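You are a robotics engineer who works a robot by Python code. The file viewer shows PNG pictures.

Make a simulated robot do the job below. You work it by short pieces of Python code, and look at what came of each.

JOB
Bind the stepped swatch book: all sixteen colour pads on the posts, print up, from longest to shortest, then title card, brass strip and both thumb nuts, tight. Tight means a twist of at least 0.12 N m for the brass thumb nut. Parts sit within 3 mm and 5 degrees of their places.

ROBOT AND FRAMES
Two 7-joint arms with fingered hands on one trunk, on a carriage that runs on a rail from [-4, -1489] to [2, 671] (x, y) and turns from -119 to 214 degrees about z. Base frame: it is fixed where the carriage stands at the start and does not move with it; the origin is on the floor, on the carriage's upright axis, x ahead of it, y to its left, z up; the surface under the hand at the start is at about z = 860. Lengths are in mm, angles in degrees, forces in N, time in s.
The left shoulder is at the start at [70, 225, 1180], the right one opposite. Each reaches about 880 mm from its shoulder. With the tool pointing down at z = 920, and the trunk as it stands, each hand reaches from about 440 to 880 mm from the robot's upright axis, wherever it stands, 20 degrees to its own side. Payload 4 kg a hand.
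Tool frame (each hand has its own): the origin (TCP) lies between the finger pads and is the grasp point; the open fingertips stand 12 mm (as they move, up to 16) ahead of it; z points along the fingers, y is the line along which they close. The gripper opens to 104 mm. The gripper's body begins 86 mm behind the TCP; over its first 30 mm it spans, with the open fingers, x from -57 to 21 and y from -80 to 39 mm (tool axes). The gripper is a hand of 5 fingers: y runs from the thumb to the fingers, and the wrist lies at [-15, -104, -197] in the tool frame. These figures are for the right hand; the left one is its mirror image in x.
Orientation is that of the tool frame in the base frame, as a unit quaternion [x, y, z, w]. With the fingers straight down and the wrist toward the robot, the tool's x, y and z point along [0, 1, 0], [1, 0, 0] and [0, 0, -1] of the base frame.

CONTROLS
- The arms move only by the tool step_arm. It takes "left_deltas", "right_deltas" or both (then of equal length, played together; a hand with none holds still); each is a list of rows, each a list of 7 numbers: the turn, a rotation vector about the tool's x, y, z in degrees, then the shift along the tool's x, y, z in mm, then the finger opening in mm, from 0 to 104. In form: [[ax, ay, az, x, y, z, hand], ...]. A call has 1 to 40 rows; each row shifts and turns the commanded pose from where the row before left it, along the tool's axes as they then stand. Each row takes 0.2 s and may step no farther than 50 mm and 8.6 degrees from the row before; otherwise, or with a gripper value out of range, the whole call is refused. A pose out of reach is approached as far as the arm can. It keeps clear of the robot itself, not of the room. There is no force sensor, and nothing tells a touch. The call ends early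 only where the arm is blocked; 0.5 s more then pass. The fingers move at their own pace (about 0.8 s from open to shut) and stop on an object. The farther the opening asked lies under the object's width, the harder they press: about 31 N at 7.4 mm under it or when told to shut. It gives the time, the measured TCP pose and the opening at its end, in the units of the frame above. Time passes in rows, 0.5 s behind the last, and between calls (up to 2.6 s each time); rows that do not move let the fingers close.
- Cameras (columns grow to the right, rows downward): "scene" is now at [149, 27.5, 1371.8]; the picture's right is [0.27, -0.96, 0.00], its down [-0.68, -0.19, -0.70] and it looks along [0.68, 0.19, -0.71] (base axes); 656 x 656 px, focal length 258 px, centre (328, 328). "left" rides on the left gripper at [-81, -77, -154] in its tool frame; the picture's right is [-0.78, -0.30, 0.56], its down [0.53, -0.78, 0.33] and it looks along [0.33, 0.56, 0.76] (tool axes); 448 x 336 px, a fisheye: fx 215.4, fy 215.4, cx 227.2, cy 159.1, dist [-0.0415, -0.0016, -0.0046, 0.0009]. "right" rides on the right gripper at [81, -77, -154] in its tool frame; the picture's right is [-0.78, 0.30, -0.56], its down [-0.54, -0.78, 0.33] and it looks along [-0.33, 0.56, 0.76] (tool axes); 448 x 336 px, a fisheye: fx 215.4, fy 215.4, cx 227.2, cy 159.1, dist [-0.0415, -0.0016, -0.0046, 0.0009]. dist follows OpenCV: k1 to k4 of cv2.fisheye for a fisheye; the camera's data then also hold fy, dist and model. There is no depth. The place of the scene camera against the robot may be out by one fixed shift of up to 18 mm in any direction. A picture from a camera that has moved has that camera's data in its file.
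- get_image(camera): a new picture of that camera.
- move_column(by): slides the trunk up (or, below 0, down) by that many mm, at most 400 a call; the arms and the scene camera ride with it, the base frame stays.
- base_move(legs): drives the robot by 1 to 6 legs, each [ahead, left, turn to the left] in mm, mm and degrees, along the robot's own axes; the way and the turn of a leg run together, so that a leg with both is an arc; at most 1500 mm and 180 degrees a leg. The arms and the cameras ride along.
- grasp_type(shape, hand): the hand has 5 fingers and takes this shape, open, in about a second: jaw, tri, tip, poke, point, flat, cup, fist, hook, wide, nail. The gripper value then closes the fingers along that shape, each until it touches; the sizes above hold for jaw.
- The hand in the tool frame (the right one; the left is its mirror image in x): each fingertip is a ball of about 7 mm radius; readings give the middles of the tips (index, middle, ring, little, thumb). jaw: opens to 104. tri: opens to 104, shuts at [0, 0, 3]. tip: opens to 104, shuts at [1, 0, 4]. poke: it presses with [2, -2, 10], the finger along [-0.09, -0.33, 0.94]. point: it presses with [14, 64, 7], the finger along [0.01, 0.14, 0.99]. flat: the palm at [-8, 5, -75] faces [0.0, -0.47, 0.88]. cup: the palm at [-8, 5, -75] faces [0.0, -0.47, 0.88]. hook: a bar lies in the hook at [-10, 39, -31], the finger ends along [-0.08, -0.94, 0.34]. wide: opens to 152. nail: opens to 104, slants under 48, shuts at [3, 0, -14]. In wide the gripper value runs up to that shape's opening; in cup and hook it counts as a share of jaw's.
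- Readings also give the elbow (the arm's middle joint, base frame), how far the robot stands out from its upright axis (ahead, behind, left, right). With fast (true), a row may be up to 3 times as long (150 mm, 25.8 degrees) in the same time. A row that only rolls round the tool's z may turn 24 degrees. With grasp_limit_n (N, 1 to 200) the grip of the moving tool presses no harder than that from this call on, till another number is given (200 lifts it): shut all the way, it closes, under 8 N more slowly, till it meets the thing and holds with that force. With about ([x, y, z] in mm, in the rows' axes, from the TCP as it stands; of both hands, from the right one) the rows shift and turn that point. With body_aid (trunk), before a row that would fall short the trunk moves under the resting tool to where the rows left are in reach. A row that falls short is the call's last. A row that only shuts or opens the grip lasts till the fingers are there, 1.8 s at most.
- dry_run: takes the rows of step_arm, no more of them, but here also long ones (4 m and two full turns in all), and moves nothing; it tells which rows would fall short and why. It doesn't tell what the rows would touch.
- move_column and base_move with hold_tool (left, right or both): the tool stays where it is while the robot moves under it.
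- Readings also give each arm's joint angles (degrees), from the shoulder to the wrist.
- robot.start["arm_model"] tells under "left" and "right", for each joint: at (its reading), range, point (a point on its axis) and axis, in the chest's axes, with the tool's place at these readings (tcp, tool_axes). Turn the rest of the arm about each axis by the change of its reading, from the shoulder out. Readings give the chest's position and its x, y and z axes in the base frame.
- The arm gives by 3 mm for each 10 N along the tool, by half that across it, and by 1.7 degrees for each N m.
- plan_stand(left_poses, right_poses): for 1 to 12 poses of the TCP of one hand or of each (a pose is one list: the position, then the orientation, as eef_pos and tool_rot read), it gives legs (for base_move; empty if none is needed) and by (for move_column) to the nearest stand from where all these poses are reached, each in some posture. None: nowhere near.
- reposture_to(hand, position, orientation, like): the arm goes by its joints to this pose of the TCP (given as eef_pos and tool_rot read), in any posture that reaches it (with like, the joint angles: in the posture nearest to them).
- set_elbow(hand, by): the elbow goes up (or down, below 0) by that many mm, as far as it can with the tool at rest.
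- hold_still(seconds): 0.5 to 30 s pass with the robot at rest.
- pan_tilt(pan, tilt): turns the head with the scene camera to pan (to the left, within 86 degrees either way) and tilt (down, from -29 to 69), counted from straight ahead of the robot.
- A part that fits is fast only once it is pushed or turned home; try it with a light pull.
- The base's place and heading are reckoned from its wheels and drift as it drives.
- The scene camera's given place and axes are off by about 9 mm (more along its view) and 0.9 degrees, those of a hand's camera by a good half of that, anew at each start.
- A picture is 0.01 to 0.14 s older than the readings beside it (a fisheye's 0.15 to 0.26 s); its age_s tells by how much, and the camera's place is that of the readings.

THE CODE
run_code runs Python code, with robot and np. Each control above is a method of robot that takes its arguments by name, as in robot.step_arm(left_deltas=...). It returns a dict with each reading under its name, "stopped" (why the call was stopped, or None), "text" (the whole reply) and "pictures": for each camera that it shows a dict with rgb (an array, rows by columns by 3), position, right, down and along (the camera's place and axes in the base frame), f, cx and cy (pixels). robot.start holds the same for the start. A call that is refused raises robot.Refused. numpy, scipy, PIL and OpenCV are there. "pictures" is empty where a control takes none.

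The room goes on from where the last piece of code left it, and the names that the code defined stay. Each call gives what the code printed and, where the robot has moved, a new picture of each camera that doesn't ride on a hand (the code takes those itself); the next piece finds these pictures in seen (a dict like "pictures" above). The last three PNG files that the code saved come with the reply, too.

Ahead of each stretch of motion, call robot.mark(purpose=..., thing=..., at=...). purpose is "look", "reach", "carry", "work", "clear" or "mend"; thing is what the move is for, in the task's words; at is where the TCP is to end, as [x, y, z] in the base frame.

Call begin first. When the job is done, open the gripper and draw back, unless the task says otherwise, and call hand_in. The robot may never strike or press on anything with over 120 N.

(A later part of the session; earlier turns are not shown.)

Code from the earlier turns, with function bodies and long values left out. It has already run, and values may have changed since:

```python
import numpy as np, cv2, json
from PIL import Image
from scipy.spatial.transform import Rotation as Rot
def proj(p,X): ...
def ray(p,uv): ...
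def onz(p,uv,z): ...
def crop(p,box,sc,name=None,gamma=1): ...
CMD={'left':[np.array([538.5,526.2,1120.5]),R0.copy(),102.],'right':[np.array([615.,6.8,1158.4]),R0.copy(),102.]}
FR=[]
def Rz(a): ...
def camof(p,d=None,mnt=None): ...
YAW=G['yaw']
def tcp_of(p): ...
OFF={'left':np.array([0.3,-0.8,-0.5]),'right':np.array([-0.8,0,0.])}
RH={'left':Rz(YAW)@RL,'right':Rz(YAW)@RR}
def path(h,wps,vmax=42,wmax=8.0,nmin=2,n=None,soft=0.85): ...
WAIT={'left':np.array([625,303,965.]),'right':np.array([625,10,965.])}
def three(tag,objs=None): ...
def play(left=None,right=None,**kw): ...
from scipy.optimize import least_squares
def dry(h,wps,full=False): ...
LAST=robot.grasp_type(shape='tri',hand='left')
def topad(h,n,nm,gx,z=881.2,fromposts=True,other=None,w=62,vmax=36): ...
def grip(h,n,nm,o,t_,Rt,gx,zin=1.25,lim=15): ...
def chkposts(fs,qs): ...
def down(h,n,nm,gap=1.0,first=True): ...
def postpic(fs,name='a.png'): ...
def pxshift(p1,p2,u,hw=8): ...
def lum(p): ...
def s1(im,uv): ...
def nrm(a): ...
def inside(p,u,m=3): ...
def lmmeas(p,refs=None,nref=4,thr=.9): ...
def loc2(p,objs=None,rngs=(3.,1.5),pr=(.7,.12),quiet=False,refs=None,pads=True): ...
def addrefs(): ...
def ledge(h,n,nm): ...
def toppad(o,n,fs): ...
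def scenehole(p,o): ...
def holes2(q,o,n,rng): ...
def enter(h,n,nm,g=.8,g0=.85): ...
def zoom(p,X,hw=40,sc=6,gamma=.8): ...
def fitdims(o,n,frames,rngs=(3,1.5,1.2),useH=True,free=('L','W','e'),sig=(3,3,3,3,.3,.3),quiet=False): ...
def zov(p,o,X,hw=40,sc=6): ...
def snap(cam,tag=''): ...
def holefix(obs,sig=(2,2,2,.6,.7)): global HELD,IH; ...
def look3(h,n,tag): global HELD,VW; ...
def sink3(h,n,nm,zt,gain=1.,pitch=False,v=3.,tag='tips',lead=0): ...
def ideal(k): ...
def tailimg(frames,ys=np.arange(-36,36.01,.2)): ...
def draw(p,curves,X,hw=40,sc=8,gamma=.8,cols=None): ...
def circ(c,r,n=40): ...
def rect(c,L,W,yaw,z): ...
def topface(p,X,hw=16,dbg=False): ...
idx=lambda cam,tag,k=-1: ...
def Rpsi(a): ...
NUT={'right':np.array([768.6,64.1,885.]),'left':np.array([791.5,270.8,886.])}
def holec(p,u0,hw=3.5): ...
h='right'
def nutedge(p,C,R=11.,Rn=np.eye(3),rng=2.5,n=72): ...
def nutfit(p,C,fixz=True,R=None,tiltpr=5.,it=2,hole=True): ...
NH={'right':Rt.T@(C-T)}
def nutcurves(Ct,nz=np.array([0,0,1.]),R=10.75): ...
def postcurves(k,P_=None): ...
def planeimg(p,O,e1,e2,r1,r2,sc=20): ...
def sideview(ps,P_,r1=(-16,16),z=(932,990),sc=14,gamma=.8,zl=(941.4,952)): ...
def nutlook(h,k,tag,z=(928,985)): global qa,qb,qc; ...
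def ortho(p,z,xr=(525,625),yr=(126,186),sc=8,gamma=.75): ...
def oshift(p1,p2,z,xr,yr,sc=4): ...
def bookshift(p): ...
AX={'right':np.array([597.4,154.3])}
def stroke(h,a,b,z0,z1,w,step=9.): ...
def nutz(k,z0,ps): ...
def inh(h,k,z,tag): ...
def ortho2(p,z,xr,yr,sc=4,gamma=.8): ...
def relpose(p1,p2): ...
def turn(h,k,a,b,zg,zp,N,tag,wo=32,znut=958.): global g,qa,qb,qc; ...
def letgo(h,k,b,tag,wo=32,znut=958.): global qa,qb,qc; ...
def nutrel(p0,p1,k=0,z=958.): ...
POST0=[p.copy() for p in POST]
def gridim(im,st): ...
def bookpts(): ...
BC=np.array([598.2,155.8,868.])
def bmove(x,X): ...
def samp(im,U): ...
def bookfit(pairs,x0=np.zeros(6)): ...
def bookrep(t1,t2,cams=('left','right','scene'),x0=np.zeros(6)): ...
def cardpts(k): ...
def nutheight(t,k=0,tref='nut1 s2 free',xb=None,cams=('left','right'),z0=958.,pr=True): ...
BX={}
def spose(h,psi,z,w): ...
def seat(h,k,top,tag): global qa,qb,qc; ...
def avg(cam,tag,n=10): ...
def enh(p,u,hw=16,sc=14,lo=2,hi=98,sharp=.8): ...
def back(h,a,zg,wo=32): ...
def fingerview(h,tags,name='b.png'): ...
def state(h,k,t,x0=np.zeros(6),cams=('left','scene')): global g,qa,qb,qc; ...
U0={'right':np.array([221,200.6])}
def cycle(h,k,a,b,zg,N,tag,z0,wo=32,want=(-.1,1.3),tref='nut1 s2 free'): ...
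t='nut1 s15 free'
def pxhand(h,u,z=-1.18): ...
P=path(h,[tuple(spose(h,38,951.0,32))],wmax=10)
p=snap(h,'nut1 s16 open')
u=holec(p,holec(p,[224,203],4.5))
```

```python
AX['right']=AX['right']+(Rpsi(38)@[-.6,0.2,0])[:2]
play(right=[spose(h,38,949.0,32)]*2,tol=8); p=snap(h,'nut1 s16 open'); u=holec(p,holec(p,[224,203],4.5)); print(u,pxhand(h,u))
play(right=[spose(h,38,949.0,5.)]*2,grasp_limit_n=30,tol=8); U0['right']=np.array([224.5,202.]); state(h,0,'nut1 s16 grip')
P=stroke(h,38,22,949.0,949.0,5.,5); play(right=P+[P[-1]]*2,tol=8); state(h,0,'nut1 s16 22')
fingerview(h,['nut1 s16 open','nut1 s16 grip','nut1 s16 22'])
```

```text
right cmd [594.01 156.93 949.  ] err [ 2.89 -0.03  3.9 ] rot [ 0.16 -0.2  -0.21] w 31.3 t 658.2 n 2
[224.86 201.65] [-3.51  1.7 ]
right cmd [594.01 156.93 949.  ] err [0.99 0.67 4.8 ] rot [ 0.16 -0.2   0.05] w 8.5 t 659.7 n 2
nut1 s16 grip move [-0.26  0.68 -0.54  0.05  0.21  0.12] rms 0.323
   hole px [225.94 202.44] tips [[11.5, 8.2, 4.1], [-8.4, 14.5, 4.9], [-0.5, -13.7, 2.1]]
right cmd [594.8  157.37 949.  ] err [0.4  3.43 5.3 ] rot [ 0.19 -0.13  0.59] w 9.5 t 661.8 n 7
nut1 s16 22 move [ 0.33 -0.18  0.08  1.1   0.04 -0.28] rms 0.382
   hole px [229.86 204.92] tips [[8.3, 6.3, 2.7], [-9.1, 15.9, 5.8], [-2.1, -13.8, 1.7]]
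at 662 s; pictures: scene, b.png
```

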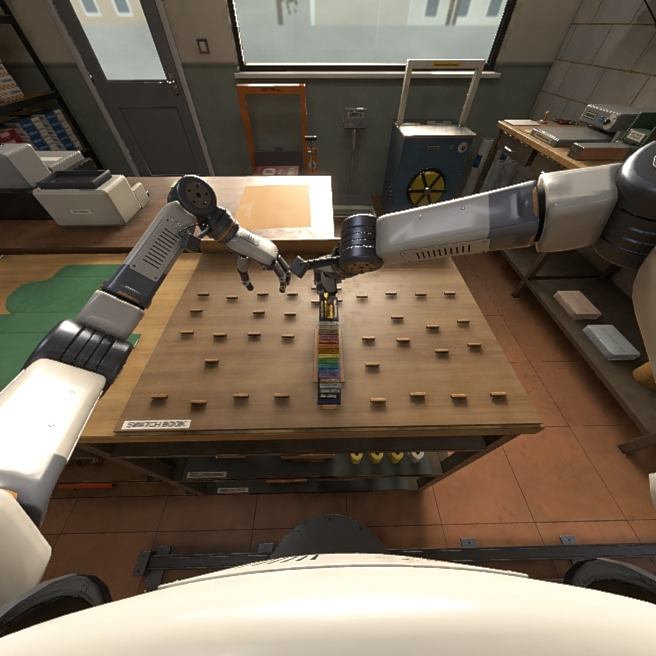

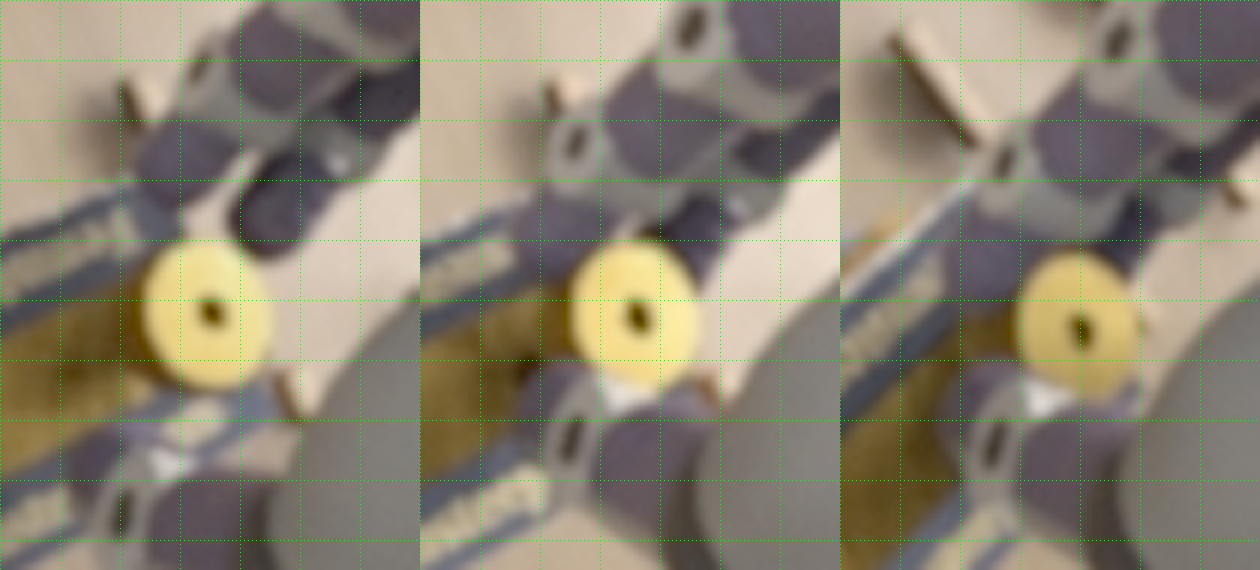

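```python
robot.mark(purpose="clear",thing="thumb nut",at=WAIT['right'].tolist())
letgo('right',0,22,'nut1 s16',wo=36,znut=956); t='nut1 s16 free'; BX[t]=bookrep('nut1 t0 low',t,('left','scene')); nutheight(t,z0=956,cams=('left',))
p0,Rc,_=CMD['right']
wr=[(p0+[0,0,24],Rc,36),([612,95,985],Rpsi(55),40),(WAIT['right'],RH['right'],40)]
NUT['left']=np.array([795.3,271.3,883.]); Rn=Rpsi(-12); tgt=NUT['left']-Rn@[-.1,1.2,0]-OFF['left']*[1,1,0]; tgt[2]=902
wl=[([710,290,958],Rpsi(-50),45),(tgt+[-8,2,22],Rn,36),(tgt,Rn,36)]
print(dry('left',wl+[(tgt-[0,0,22],Rn,36)]),dry('right',wr))
```

```text
free: spring back (array([ 1.29, -1.53, -0.23, -0.18,  0.16, -0.2 ]), np.float64(0.028955069766687814), 45, np.float64(0.06145504660339789))
   left px [215.13  87.67] closest to post axis [0.87 0.19] z 955.43
   right px [225.92 201.92] closest to post axis [0.09 0.2 ] z 955.8
  tri (array([599.01, 155.68, 955.05]), [array([ 0.1, -0. ]), array([ 0.2, -0.1])])
  book [('card', array([0.4, 0.9])), ('mid', array([0.5, 0. ])), ('tail', array([0.3, 0.7]))]
nut1 s16 free move [ 0.36 -0.09 -0.16 -0.41 -0.04 -0.13] rms 0.361
nut1 s16 free [('left', np.float64(955.55), array([ 0.2, -0.2]), array([ 0.3, -0.5]))]
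every row is in reach every row is in reach
at 664 s; pictures: scene, a.png
```

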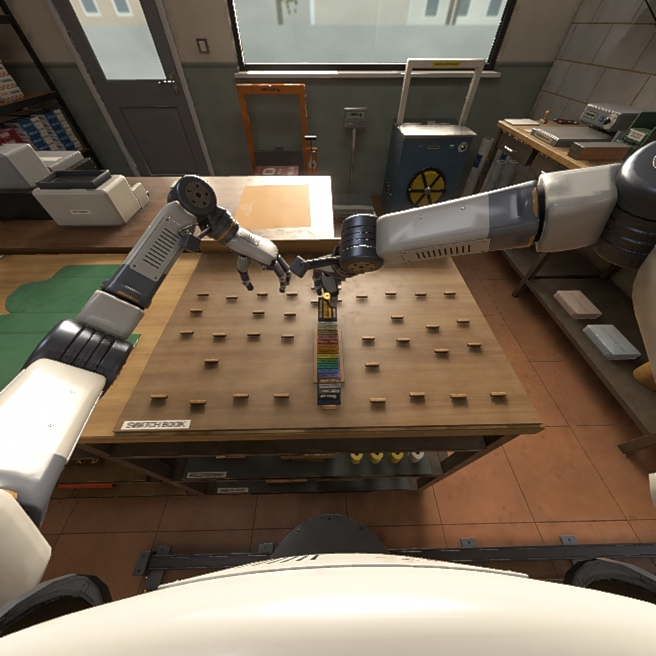

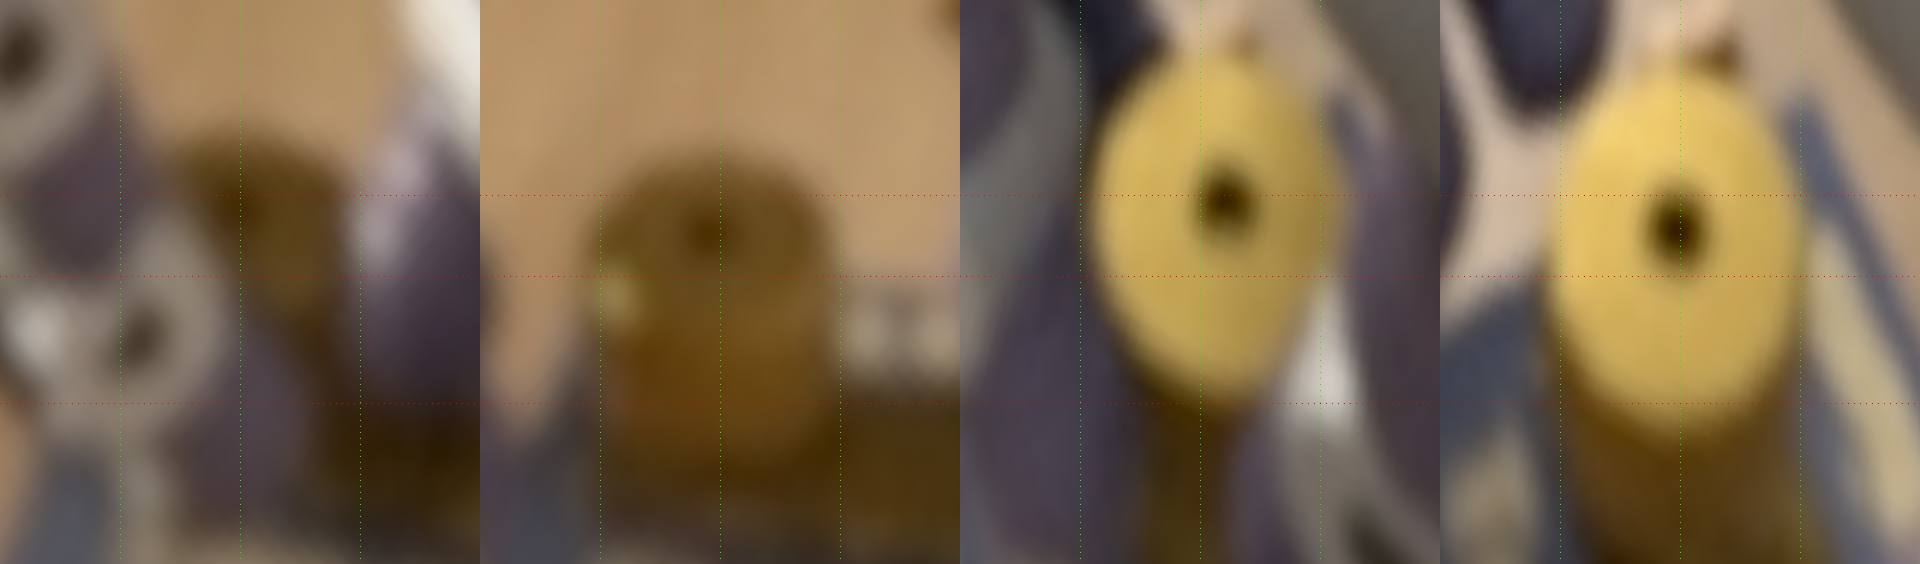

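```python
robot.mark(purpose="reach",thing="thumb nut",at=[tgt[0],tgt[1],881])
Pl=path('left',wl,vmax=32); Pr=path('right',wr,vmax=30,n=len(Pl))
play(left=Pl+[Pl[-1]]*2,right=Pr,tol=8)
qa,qb,qc=three('at nut2'); h='left'
T,Rt=tcp_of(qb); u=holec(qb,holec(qb,proj(camof(qb),NUT['left']),5)); 
for z in(882,883,884): C=onz(camof(qb),u,z); print(z,u,C,Rt.T@(C-T),T-CMD[h][0])
Image.fromarray(np.hstack([crop(qb,(0,0,448,336),2),crop(qa,(0,0,448,336),2)])).save('a.png')
Image.fromarray(draw(qb,[circ(C,10)],C,40,9)).save('b.png')
```

```text
left cmd [793.75 271.25 902.  ] err [-0.05  0.15  0.4 ] rot [-0.09 -0.07 -0.09] w 35.7 t 668.2 n 21
right cmd [625.  10. 965.] err [2.9 0.3 2.5] rot [ 0.11 -0.11  0.12] w 37.5 t 668.2 n 21
right at nut2 d [-1.38  1.39 -0.08  0.02  0.04  0.03] sd [0.15 0.19 0.22 0.1  0.07 0.03] n 22 lm 8 rms 0.56
left at nut2 d [0. 0. 0. 0. 0. 0.] sd [1.  1.  1.  0.2 0.2 0.2] n 6 lm 0 rms 0.0
scene at nut2 d [ 0.23  0.05  0.24  0.    0.09 -0.03] sd [0.45 0.61 0.42 0.04 0.05 0.03] n 34 lm 14 rms 0.62
882 [239.77 202.94] [794.26 272.56 882.  ] [ 1.85  0.48 19.47] [-0.34 -0.35 -0.52]
883 [239.77 202.94] [793.73 272.21 883.  ] [ 1.4   0.04 18.48] [-0.34 -0.35 -0.52]
884 [239.77 202.94] [793.21 271.87 884.  ] [ 0.95 -0.4  17.48] [-0.34 -0.35 -0.52]
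at 668 s; pictures: scene, a.png, b.png
```

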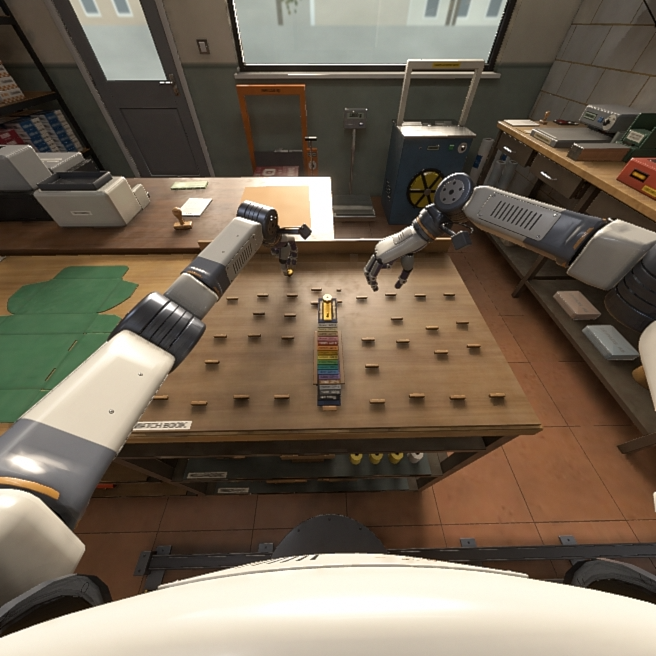

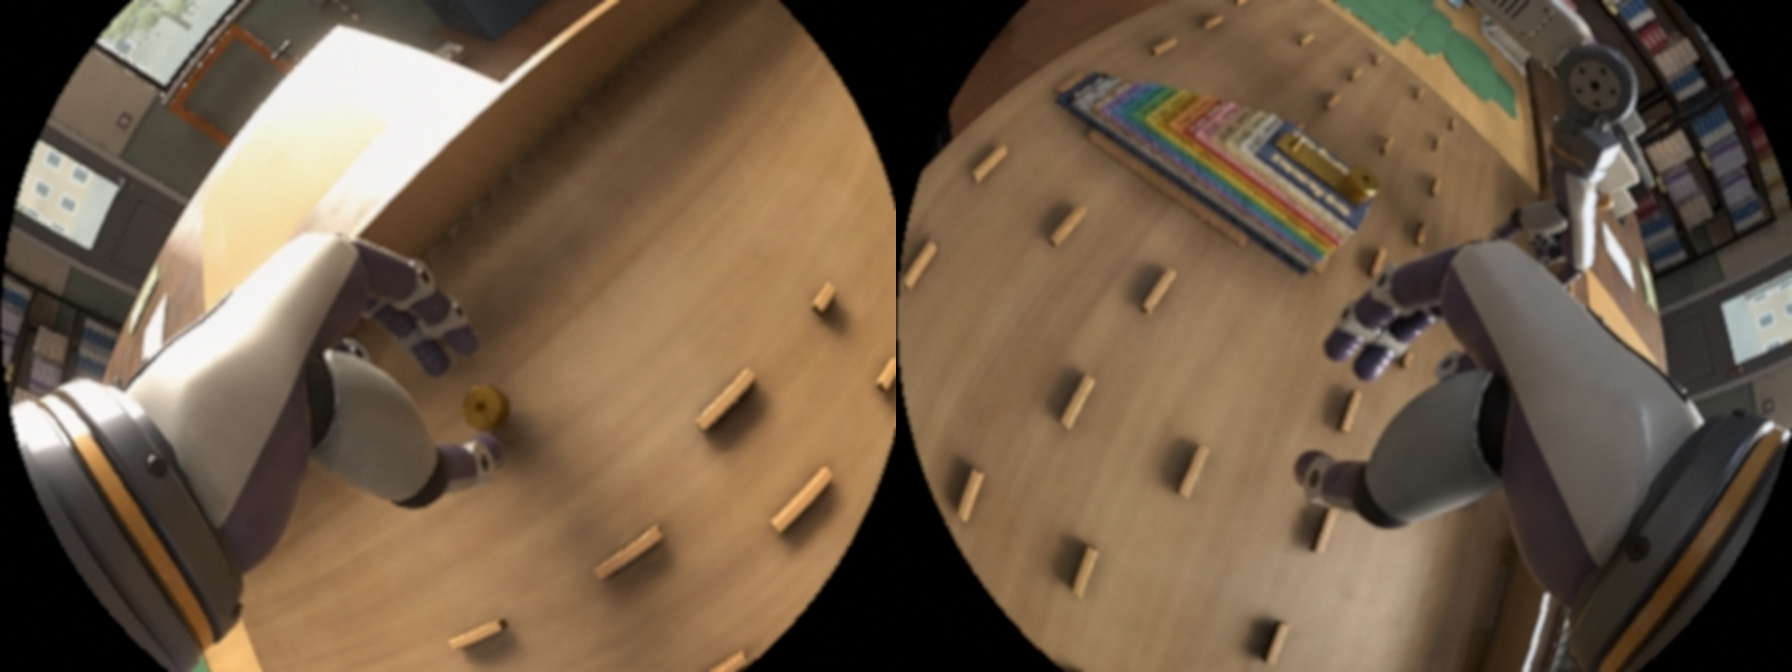

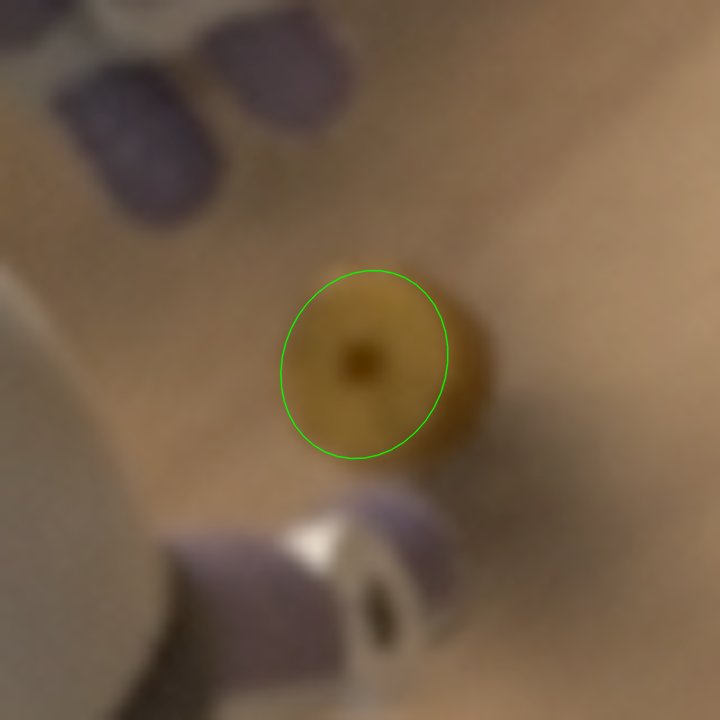

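```python
p0,Rc,_=CMD[h]; tg=p0+Rc@[2.1,-.3,0]; tg[2]=880.6
P=path(h,[(tg,Rc,36)],vmax=14); play(left=P+[P[-1]]*2,tol=4.5)
pa=snap('left','nut2 down'); pa.setdefault('d',np.zeros(6)); T,Rt=tcp_of(pa); u=holec(pa,holec(pa,proj(camof(pa),T+[0,0,1]),5)); print(u,pxhand(h,u),T-CMD[h][0],LAST['left_fingertips'])
C=onz(camof(pa),u,T[2]+1.18); tips=np.array(LAST['left_fingertips'])[[0,1,4]]@Rt.T+T
Image.fromarray(draw(pa,[circ(C,10),circ(C,2)]+[[t] for t in tips],C,45,9,.65)).save('a.png')
```

```text
left cmd [793.89 273.36 880.6 ] err [0.61 0.04 0.6 ] rot [-0.16  0.02 -0.09] w 35.7 t 669.5 n 6
[229.87 196.79] [-0.71  1.08] [-0.21  0.83  1.  ] [[-9.3, 24.6, 4.3], [9.9, 25.5, 3.5], [25.2, -6.7, -55.4], [35.8, -7.5, -61.6], [0.8, -26.0, 2.5]]
at 670 s; pictures: scene, a.png
```

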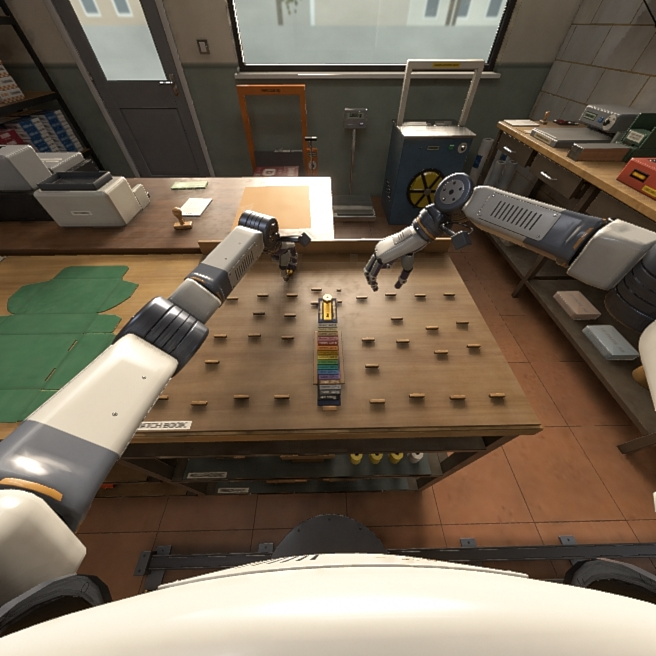

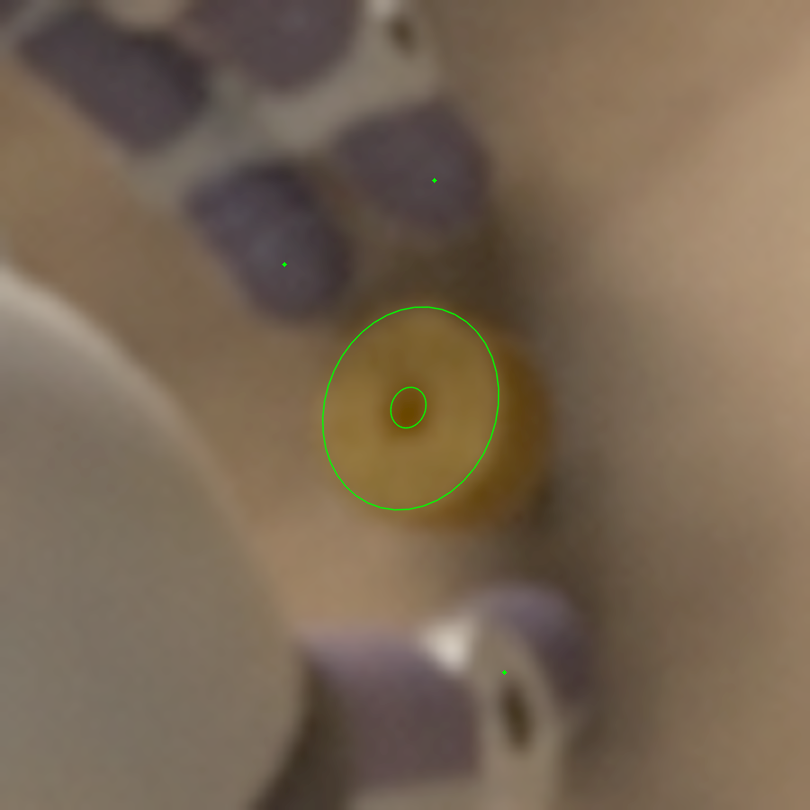

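```python
p0,Rc,_=CMD[h]
play(left=[[p0,Rc,5.]]*2,grasp_limit_n=15,tol=4.5)
pb=snap('left','nut2 closed'); pb.setdefault('d',np.zeros(6)); u=holec(pb,u); U0['left']=u.copy(); print(u,pxhand(h,u,-.8),LAST['left_fingertips'])
NH['left']=np.r_[pxhand(h,u,-.8),-.8]
Image.fromarray(np.hstack([crop(p_,(195,162,265,232),9,gamma=.6) for p_ in (pa,pb)])).save('a.png')
ra=FR[idx('right','at nut2')]; sa=FR[idx('scene','at nut2')]
out=[sideview([p],POST0[k],r1=(-16,16),z=(928,965),sc=14,zl=(941.4,952,955.8))[0] for k in(1,0) for p in (ra,sa)]
Image.fromarray(np.hstack(out)).save('b.png'); print(sideview([ra],POST0[1])[4]); nutz(0,955.8,[ra,sa])
```

```text
left cmd [793.89 273.36 880.6 ] err [0.71 0.04 0.4 ] rot [-0.09 -0.07 -0.09] w 14.7 t 671.0 n 2
[232.36 190.65] [-4.74  5.17] [[-8.9, 13.7, 3.2], [8.9, 13.2, 3.0], [24.3, -6.9, -62.6], [35.8, -7.2, -67.9], [-0.2, -15.1, 2.6]]
[ 1.   -0.01  0.  ]
   right px [234.63  88.97] closest to post axis [ 0.48 -0.11] z 957.42
   scene px [327.   296.92] closest to post axis [0.01 0.41] z 956.18
  tri (array([598.58, 156.38, 956.45]), [array([-0.4,  0.1]), array([-0.1, -0.2])])
at 671 s; pictures: scene, a.png, b.png
```

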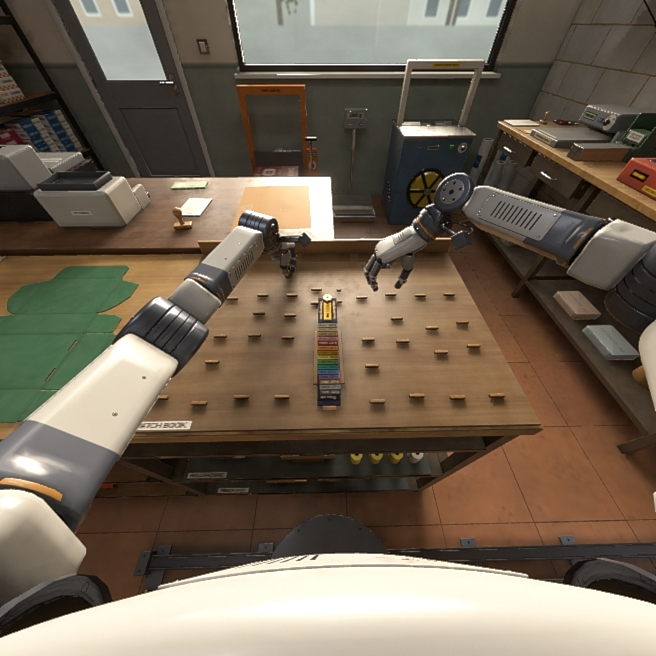

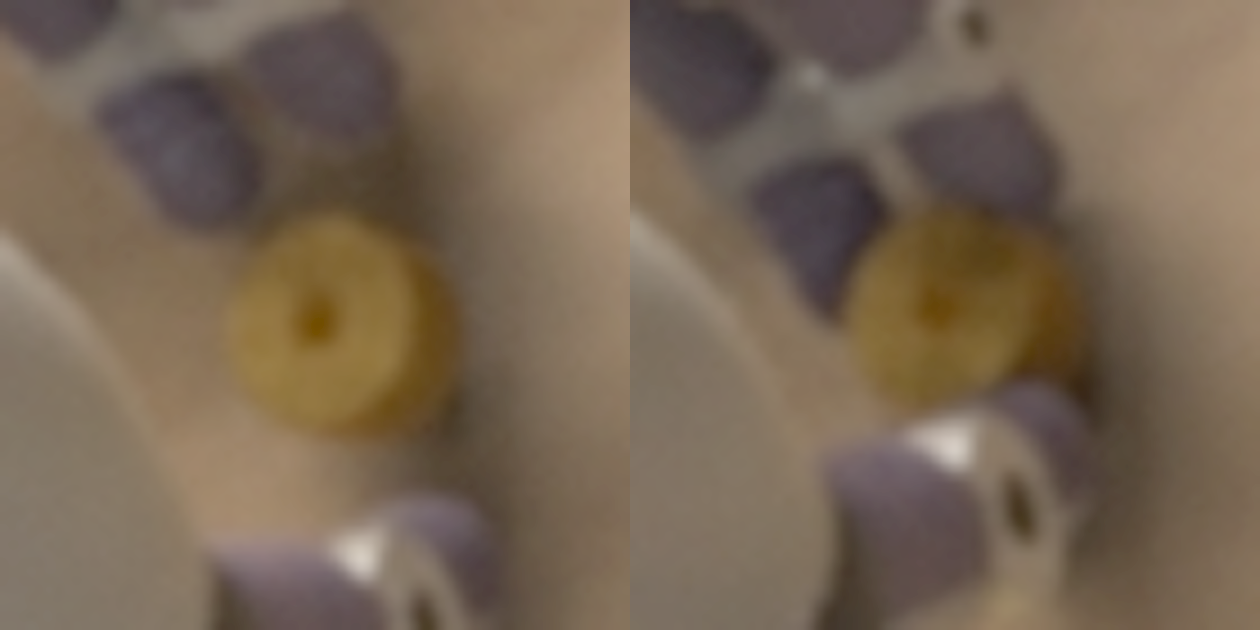

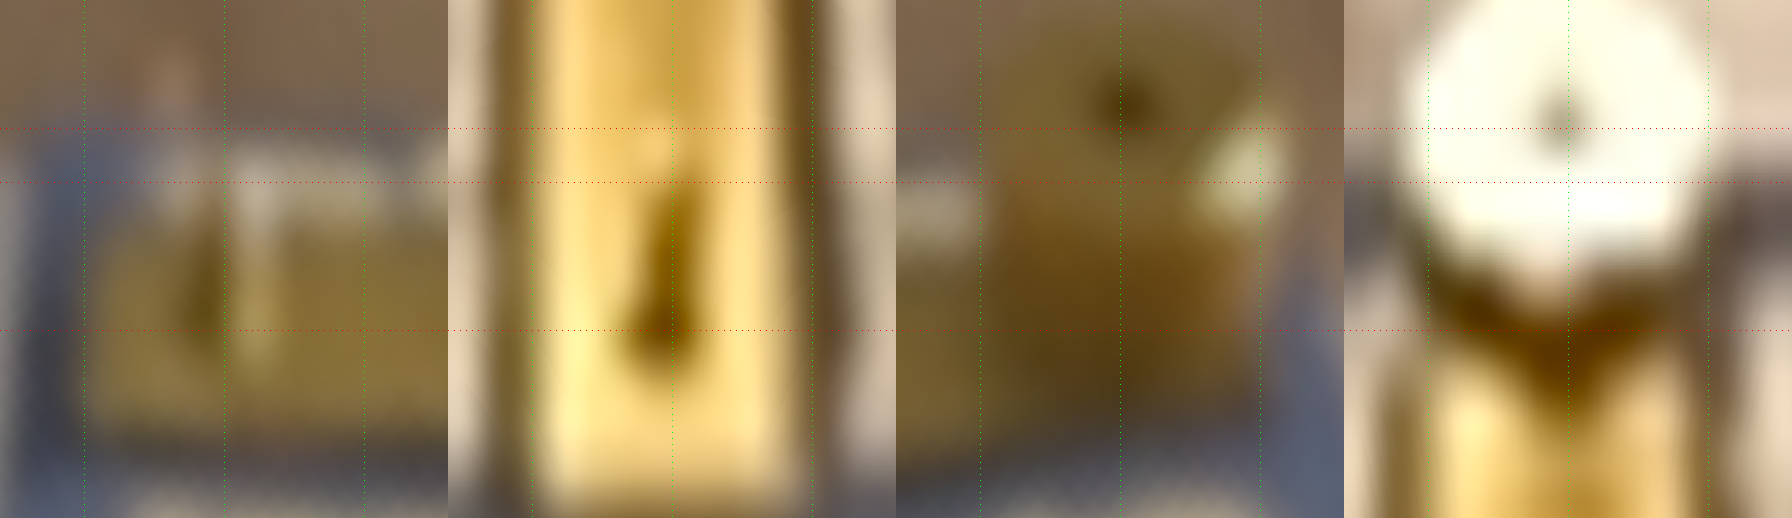

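```python
def holed(p,u0,rng=3.):
    sc=8; u=np.round(u0).astype(int); x0,y0=u-12; a=p.get('avg',p['rgb'].astype(np.float32))[y0:y0+25,x0:x0+25]; L=a[...,1]*.5+a[...,2]*.7+a[...,0]*.2
    D=cv2.GaussianBlur(L,(0,0),2.2)-cv2.GaussianBlur(L,(0,0),1.1); D=cv2.resize(D,None,fx=sc,fy=sc,interpolation=cv2.INTER_CUBIC)
    yy,xx=np.mgrid[:D.shape[0],:D.shape[1]]; U=np.stack([(xx+.5)/sc-.5+x0,(yy+.5)/sc-.5+y0],-1)
    D=np.where(np.linalg.norm(U-u0,axis=-1)<rng+1.5,D,0); Dm=np.where(np.linalg.norm(U-u0,axis=-1)<rng,D,0); c=U.reshape(-1,2)[Dm.argmax()]
    w=np.clip(D-.5*Dm.max(),0,None)*(np.linalg.norm(U-c,axis=-1)<2.2); return (U*w[...,None]).sum((0,1))/w.sum()
print(holed(pa,[229.8,196.8]),holed(pb,[228.8,195.2]),holed(FR[idx('right','nut1 hover')],[221,200]),holed(FR[idx('right','nut1 s12 free')],[221,201]))
holec_old=holec
def holec(p,u0,hw=3.5): return holed(p,np.array(u0,float),max(2.,hw-.8))
u=holed(pb,[228.8,195.2]); U0['left']=u.copy(); NH['left']=np.r_[pxhand(h,u,-.8),-.8]; print(NH['left'])
POST=[np.array([598.6,156.3]),np.array([550.5,156.85])]
p0,Rc,w0=CMD[h]; Rp=Rpsi(8)
hov=np.r_[POST[1],979.]-Rp@NH[h]-np.array([.5,.5,1.])
wp=[(p0+[0,0,22],Rc,w0),([745,255,962],Rpsi(-9),w0),([630,195,995],Rpsi(2),w0),(hov+[10,5,9],Rp,w0),(hov,Rp,w0)]
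print(dry(h,wp+[(hov-[0,0,24],Rp,w0)]))
robot.mark(purpose="carry",thing="thumb nut",at=[hov[0],hov[1],957])
P=path(h,wp,vmax=30,wmax=6); play(left=P+[P[-1]]*2,tol=5)
C=nutlook('left',1,'nut2 hover',z=(928,992))
Image.fromarray(np.hstack([zoom(qb,[560,156,960],45,7,.65)[0],zoom(qa,[560,156,960],35,9,.65)[0],zoom(qc,[560,156,960],35,9)[0]])).save('b.png')
```

```text
[229.74 197.53] [228.5  195.93] [221.03 200.49] [220.68 201.33]
[ 0.46  2.67 -0.8 ]
every row is in reach
left cmd [547.42 155.52 977.2 ] err [0.28 0.38 0.7 ] rot [-0.01  0.16  0.03] w 14.2 t 674.8 n 18
right nut2 hover d [-0.81  0.83 -0.04 -0.01  0.06 -0.02] sd [0.16 0.19 0.23 0.09 0.07 0.03] n 22 lm 8 rms 0.51
left nut2 hover d [0. 0. 0. 0. 0. 0.] sd [1.  1.  1.  0.2 0.2 0.2] n 6 lm 0 rms 0.0
scene nut2 hover d [-0.11 -0.09  0.1   0.01  0.03 -0.03] sd [0.44 0.65 0.44 0.05 0.05 0.03] n 38 lm 16 rms 0.76
tcp [546.6  156.48 977.5 ] true-cmd [-0.82  0.96  0.3 ] hole px [228.96 196.1 ] nut top [548.86 156.89 978.29] rel post [-1.64  0.04] in hand [ 0.1  2.3 -0.8]
at 675 s; pictures: scene, a.png, b.png
```

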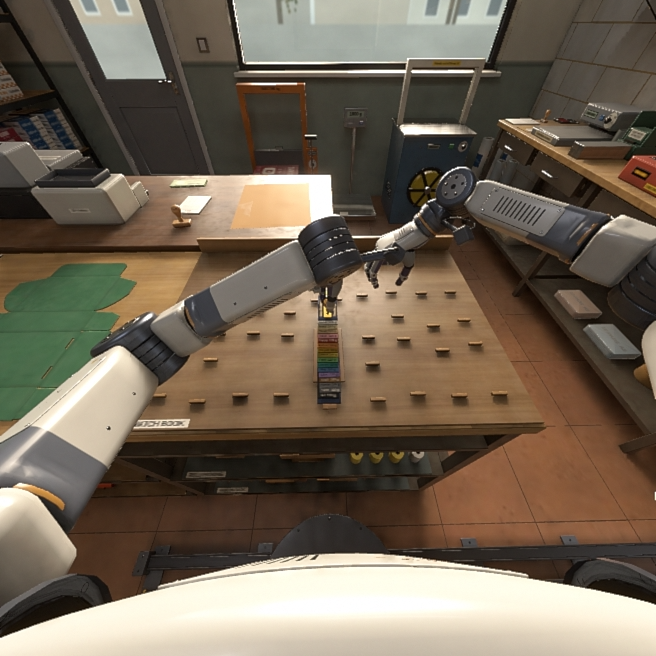

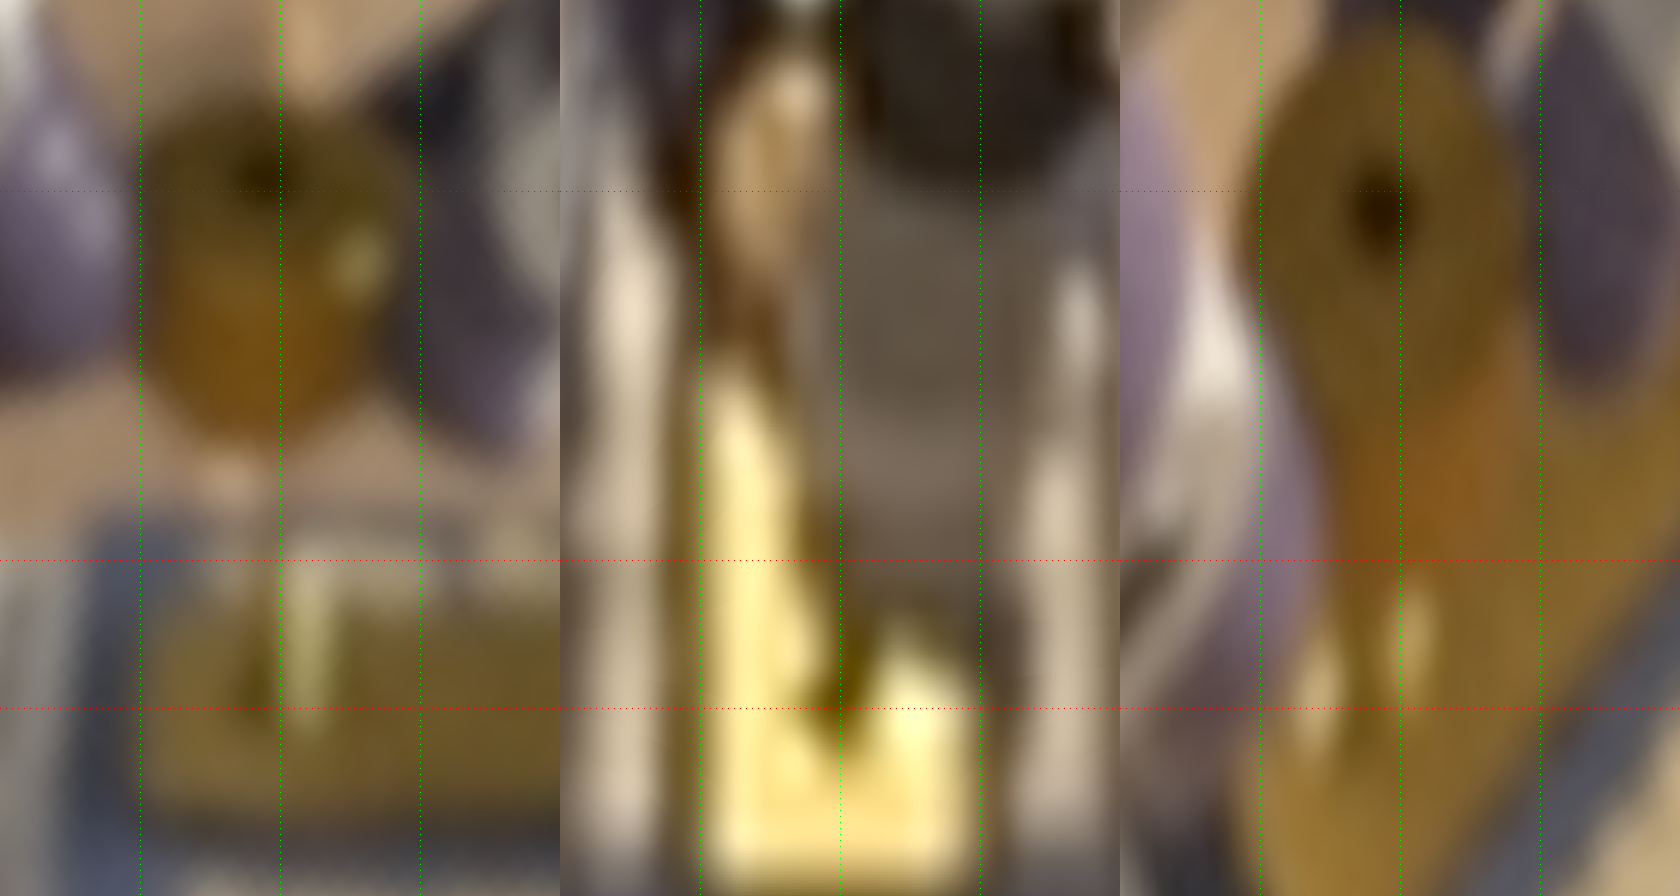

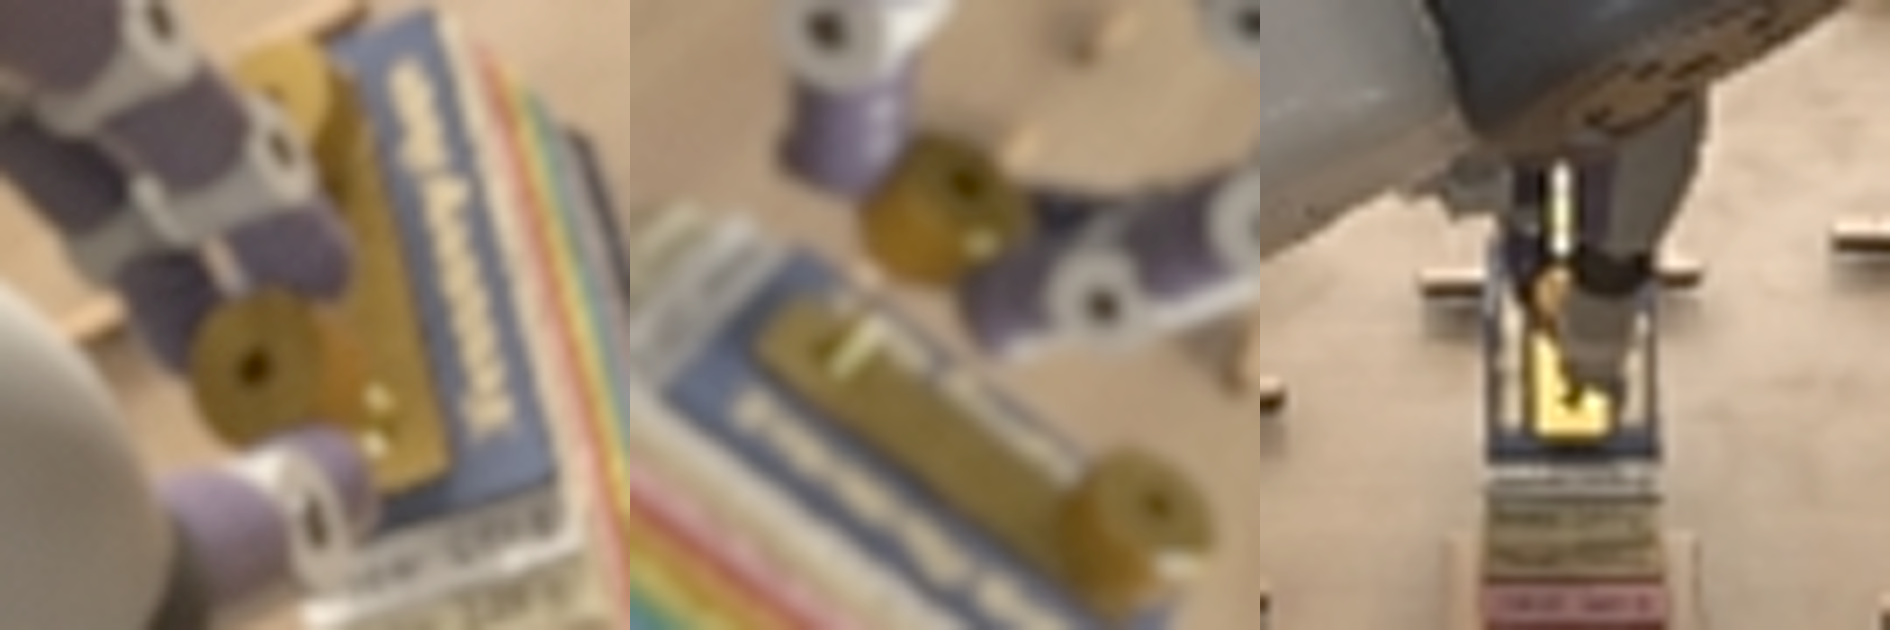

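```python
def toppts():
    O=np.r_[POST0[0],0]; P=[]; tails=np.linspace(372,514,16)
    for i in range(8,16):
        x1=tails[i+1] if i<15 else 530
        for x in np.arange(tails[i]+1,x1-3,1.):
            for y in np.arange(-22,22.1,1.): P.append([x-O[0],y,875+4*i,0])
    for x in np.arange(530,615,.8):
        for y in np.arange(-24,24,.8):
            if abs(y)<10.5 and x>538: continue
            P.append([x-O[0],y,938.4,1])
    for i in range(16):
        for x in np.arange(max(tails[i]+2,480),611,2.):
            for dz in(-3,-1): P.append([x-O[0],-23,875+4*i+dz,2])
    P=np.array(P); return P[:,:3]@Rz(YAW).T+O,P[:,3]
TP,TT=toppts()
def handmask(p,U,w):
    """rough: points hidden by the own hand"""
    T,Rt=tcp_of(p); q=camof(p); sg=1 if p['cam']=='right' else -1; m=np.zeros(len(U),bool); a=w/2+7
    segs=[([8.7,a,4],[9,a+12,-25],11),([9,a+12,-25],[9,40,-70],14),([-8.7,a,4],[-9,a+12,-25],11),([-9,a+12,-25],[-9,40,-70],14),([0,-a,3],[0,-a-12,-25],12),([0,-a-12,-25],[0,-50,-75],22),([0,1,-1],[0,1,12],12),([-25,0,-60],[-20,-20,-110],30)]
    d=ray(q,U)@Rt; o=Rt.T@(q['position']-T)
    for A,B,r in segs:
        for s in np.linspace(0,1,7):
            c=(np.array(A)*(1-s)+np.array(B)*s)*[sg,1,1]-o; m|=np.linalg.norm(c-(d@c)[:,None]*d,axis=1)<r
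    return m
def onbook(p,ref,xref,w,wref,extra=None,x0=np.zeros(6),pr=(3.,.35),show=None):
    """book pose as seen from p's camera (reading errors included)"""
    q1,q2=camof(ref),camof(p); U1=proj(q1,bmove(xref,TP)); U2=proj(q2,bmove(x0,TP))
    ins=lambda U:(U[:,0]>4)&(U[:,0]<443)&(U[:,1]>4)&(U[:,1]<331)&(np.hypot(U[:,0]-227,U[:,1]-159)<215)
    m=ins(U1)&ins(U2)&~handmask(ref,U1,wref)&~handmask(p,U2,w)
    for q in(q1,q2):
        if q['position'][1]>120: m&=TT!=2
        for k in(0,1):
            for z in(946,952,957):
                c=np.r_[POST0[k],z]-q['position']; d=TP-q['position']; d/=np.linalg.norm(d,axis=1)[:,None]; m&=np.linalg.norm(c-(d@c)[:,None]*d,axis=1)>12
    if extra is not None: m&=extra(U2)
    x=np.array(x0,float)
    for sg in(1.5,.6):
        f=lambda p_:cv2.GaussianBlur(p_['rgb'].astype(np.float32),(0,0),sg); A=samp(f(ref),U1[m]); im=f(p); gs=[TT[m]==g_ for g_ in(0,1,2) if (TT[m]==g_).sum()>30]
        nz=lambda A:np.concatenate([((A[g_]-A[g_].mean(0))/A[g_].std()).ravel() for g_ in gs]); A=nz(A)
        def res(x): return np.r_[(nz(samp(im,proj(q2,bmove(x,TP[m]))))-A)*.5,(x-x0)[3:]/pr[1]*1.]
        st=np.array([.3,.3,.3,.2,.1,.1]); o=least_squares(res,x,jac=lambda x:np.stack([(res(x+e)-res(x-e))/(2*e.sum()) for e in np.diag(st)],1),loss='soft_l1',f_scale=.3,max_nfev=25); x=o.x
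    if show:
        im=crop(p,(0,0,448,336),3,gamma=.7).copy()
        for u in proj(q2,bmove(x,TP[m]))[::9]: cv2.circle(im,tuple(np.round((u+.5)*3).astype(int).tolist()),1,(0,255,0),-1)
        Image.fromarray(im).save(show)
    return x,np.sqrt(np.mean(o.fun**2)),m.sum()
def binv(x,X): return (X-BC-x[:3])@Rot.from_rotvec(np.radians(x[3:6])).as_matrix()+BC
def bookray(p,x,u):
    q=camof(p); o=binv(x,q['position']); return o,ray(q,np.array(u,float))@Rot.from_rotvec(np.radians(x[3:6])).as_matrix()
def meet(rs):
    A=np.zeros((3,3)); b=np.zeros(3)
    for o,d in rs: M=np.eye(3)-np.outer(d,d); A+=M; b+=M@o
    X=np.linalg.solve(A,b); return X,[round(np.linalg.norm((np.eye(3)-np.outer(d,d))@(X-o)),2) for o,d in rs]
RF=FR[idx('right','strip released')]; XN=np.array([.4,0,0,-.3,0,-.1])
for r_,w_ in (('strip released',41),('nut1 hover',18)):
    print(r_,onbook(qb,FR[idx('right',r_)],np.zeros(6),18,w_,x0=XN,show='a.png'),onbook(qa,FR[idx('right',r_)],np.zeros(6),40,w_,x0=XN,show='b.png'))
xl=onbook(qb,RF,np.zeros(6),18,41,x0=XN)[0]; xr=onbook(qa,RF,np.zeros(6),40,41,x0=XN)[0]
ul=holed(qb,U0['left']); ur=holed(qa,proj(camof(qa),np.r_[549.5,156.9,979.]))
X_,e_=meet([bookray(qb,xl,ul),bookray(qa,xr,ur)]); print(X_,e_,'rel post',X_[:2]-POST0[1])
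print('nut1',[onz(camof(qa),holed(qa,proj(camof(qa),[598.6,156.3,956.4])),956.)], bookray(qa,xr,holed(qa,proj(camof(qa),[598.6,156.3,956.4]))))
```

```text
strip released (array([-0.45,  1.88, -4.16, -1.35,  0.31, -0.16]), np.float64(0.17310684579881042), np.int64(5123)) (array([ 2.64, -5.01,  4.47, -0.82, -0.77, -0.09]), np.float64(0.2413268372280842), np.int64(5755))
nut1 hover (array([-0.  ,  1.49, -1.52, -1.1 , -0.34, -0.3 ]), np.float64(0.1755996137908161), np.int64(5910)) (array([ 2.2 , -2.89,  2.89, -0.64, -0.78, -0.3 ]), np.float64(0.2563738482104706), np.int64(6906))
[548.63 152.15 982.1 ] [np.float64(0.08), np.float64(0.08)] rel post [-1.47 -4.4 ]
nut1 [array([599.59, 158.56, 956.  ])] (array([ 550.53,  -57.4 , 1110.96]), array([ 0.17,  0.8 , -0.58]))
at 675 s; pictures: a.png, b.png
```

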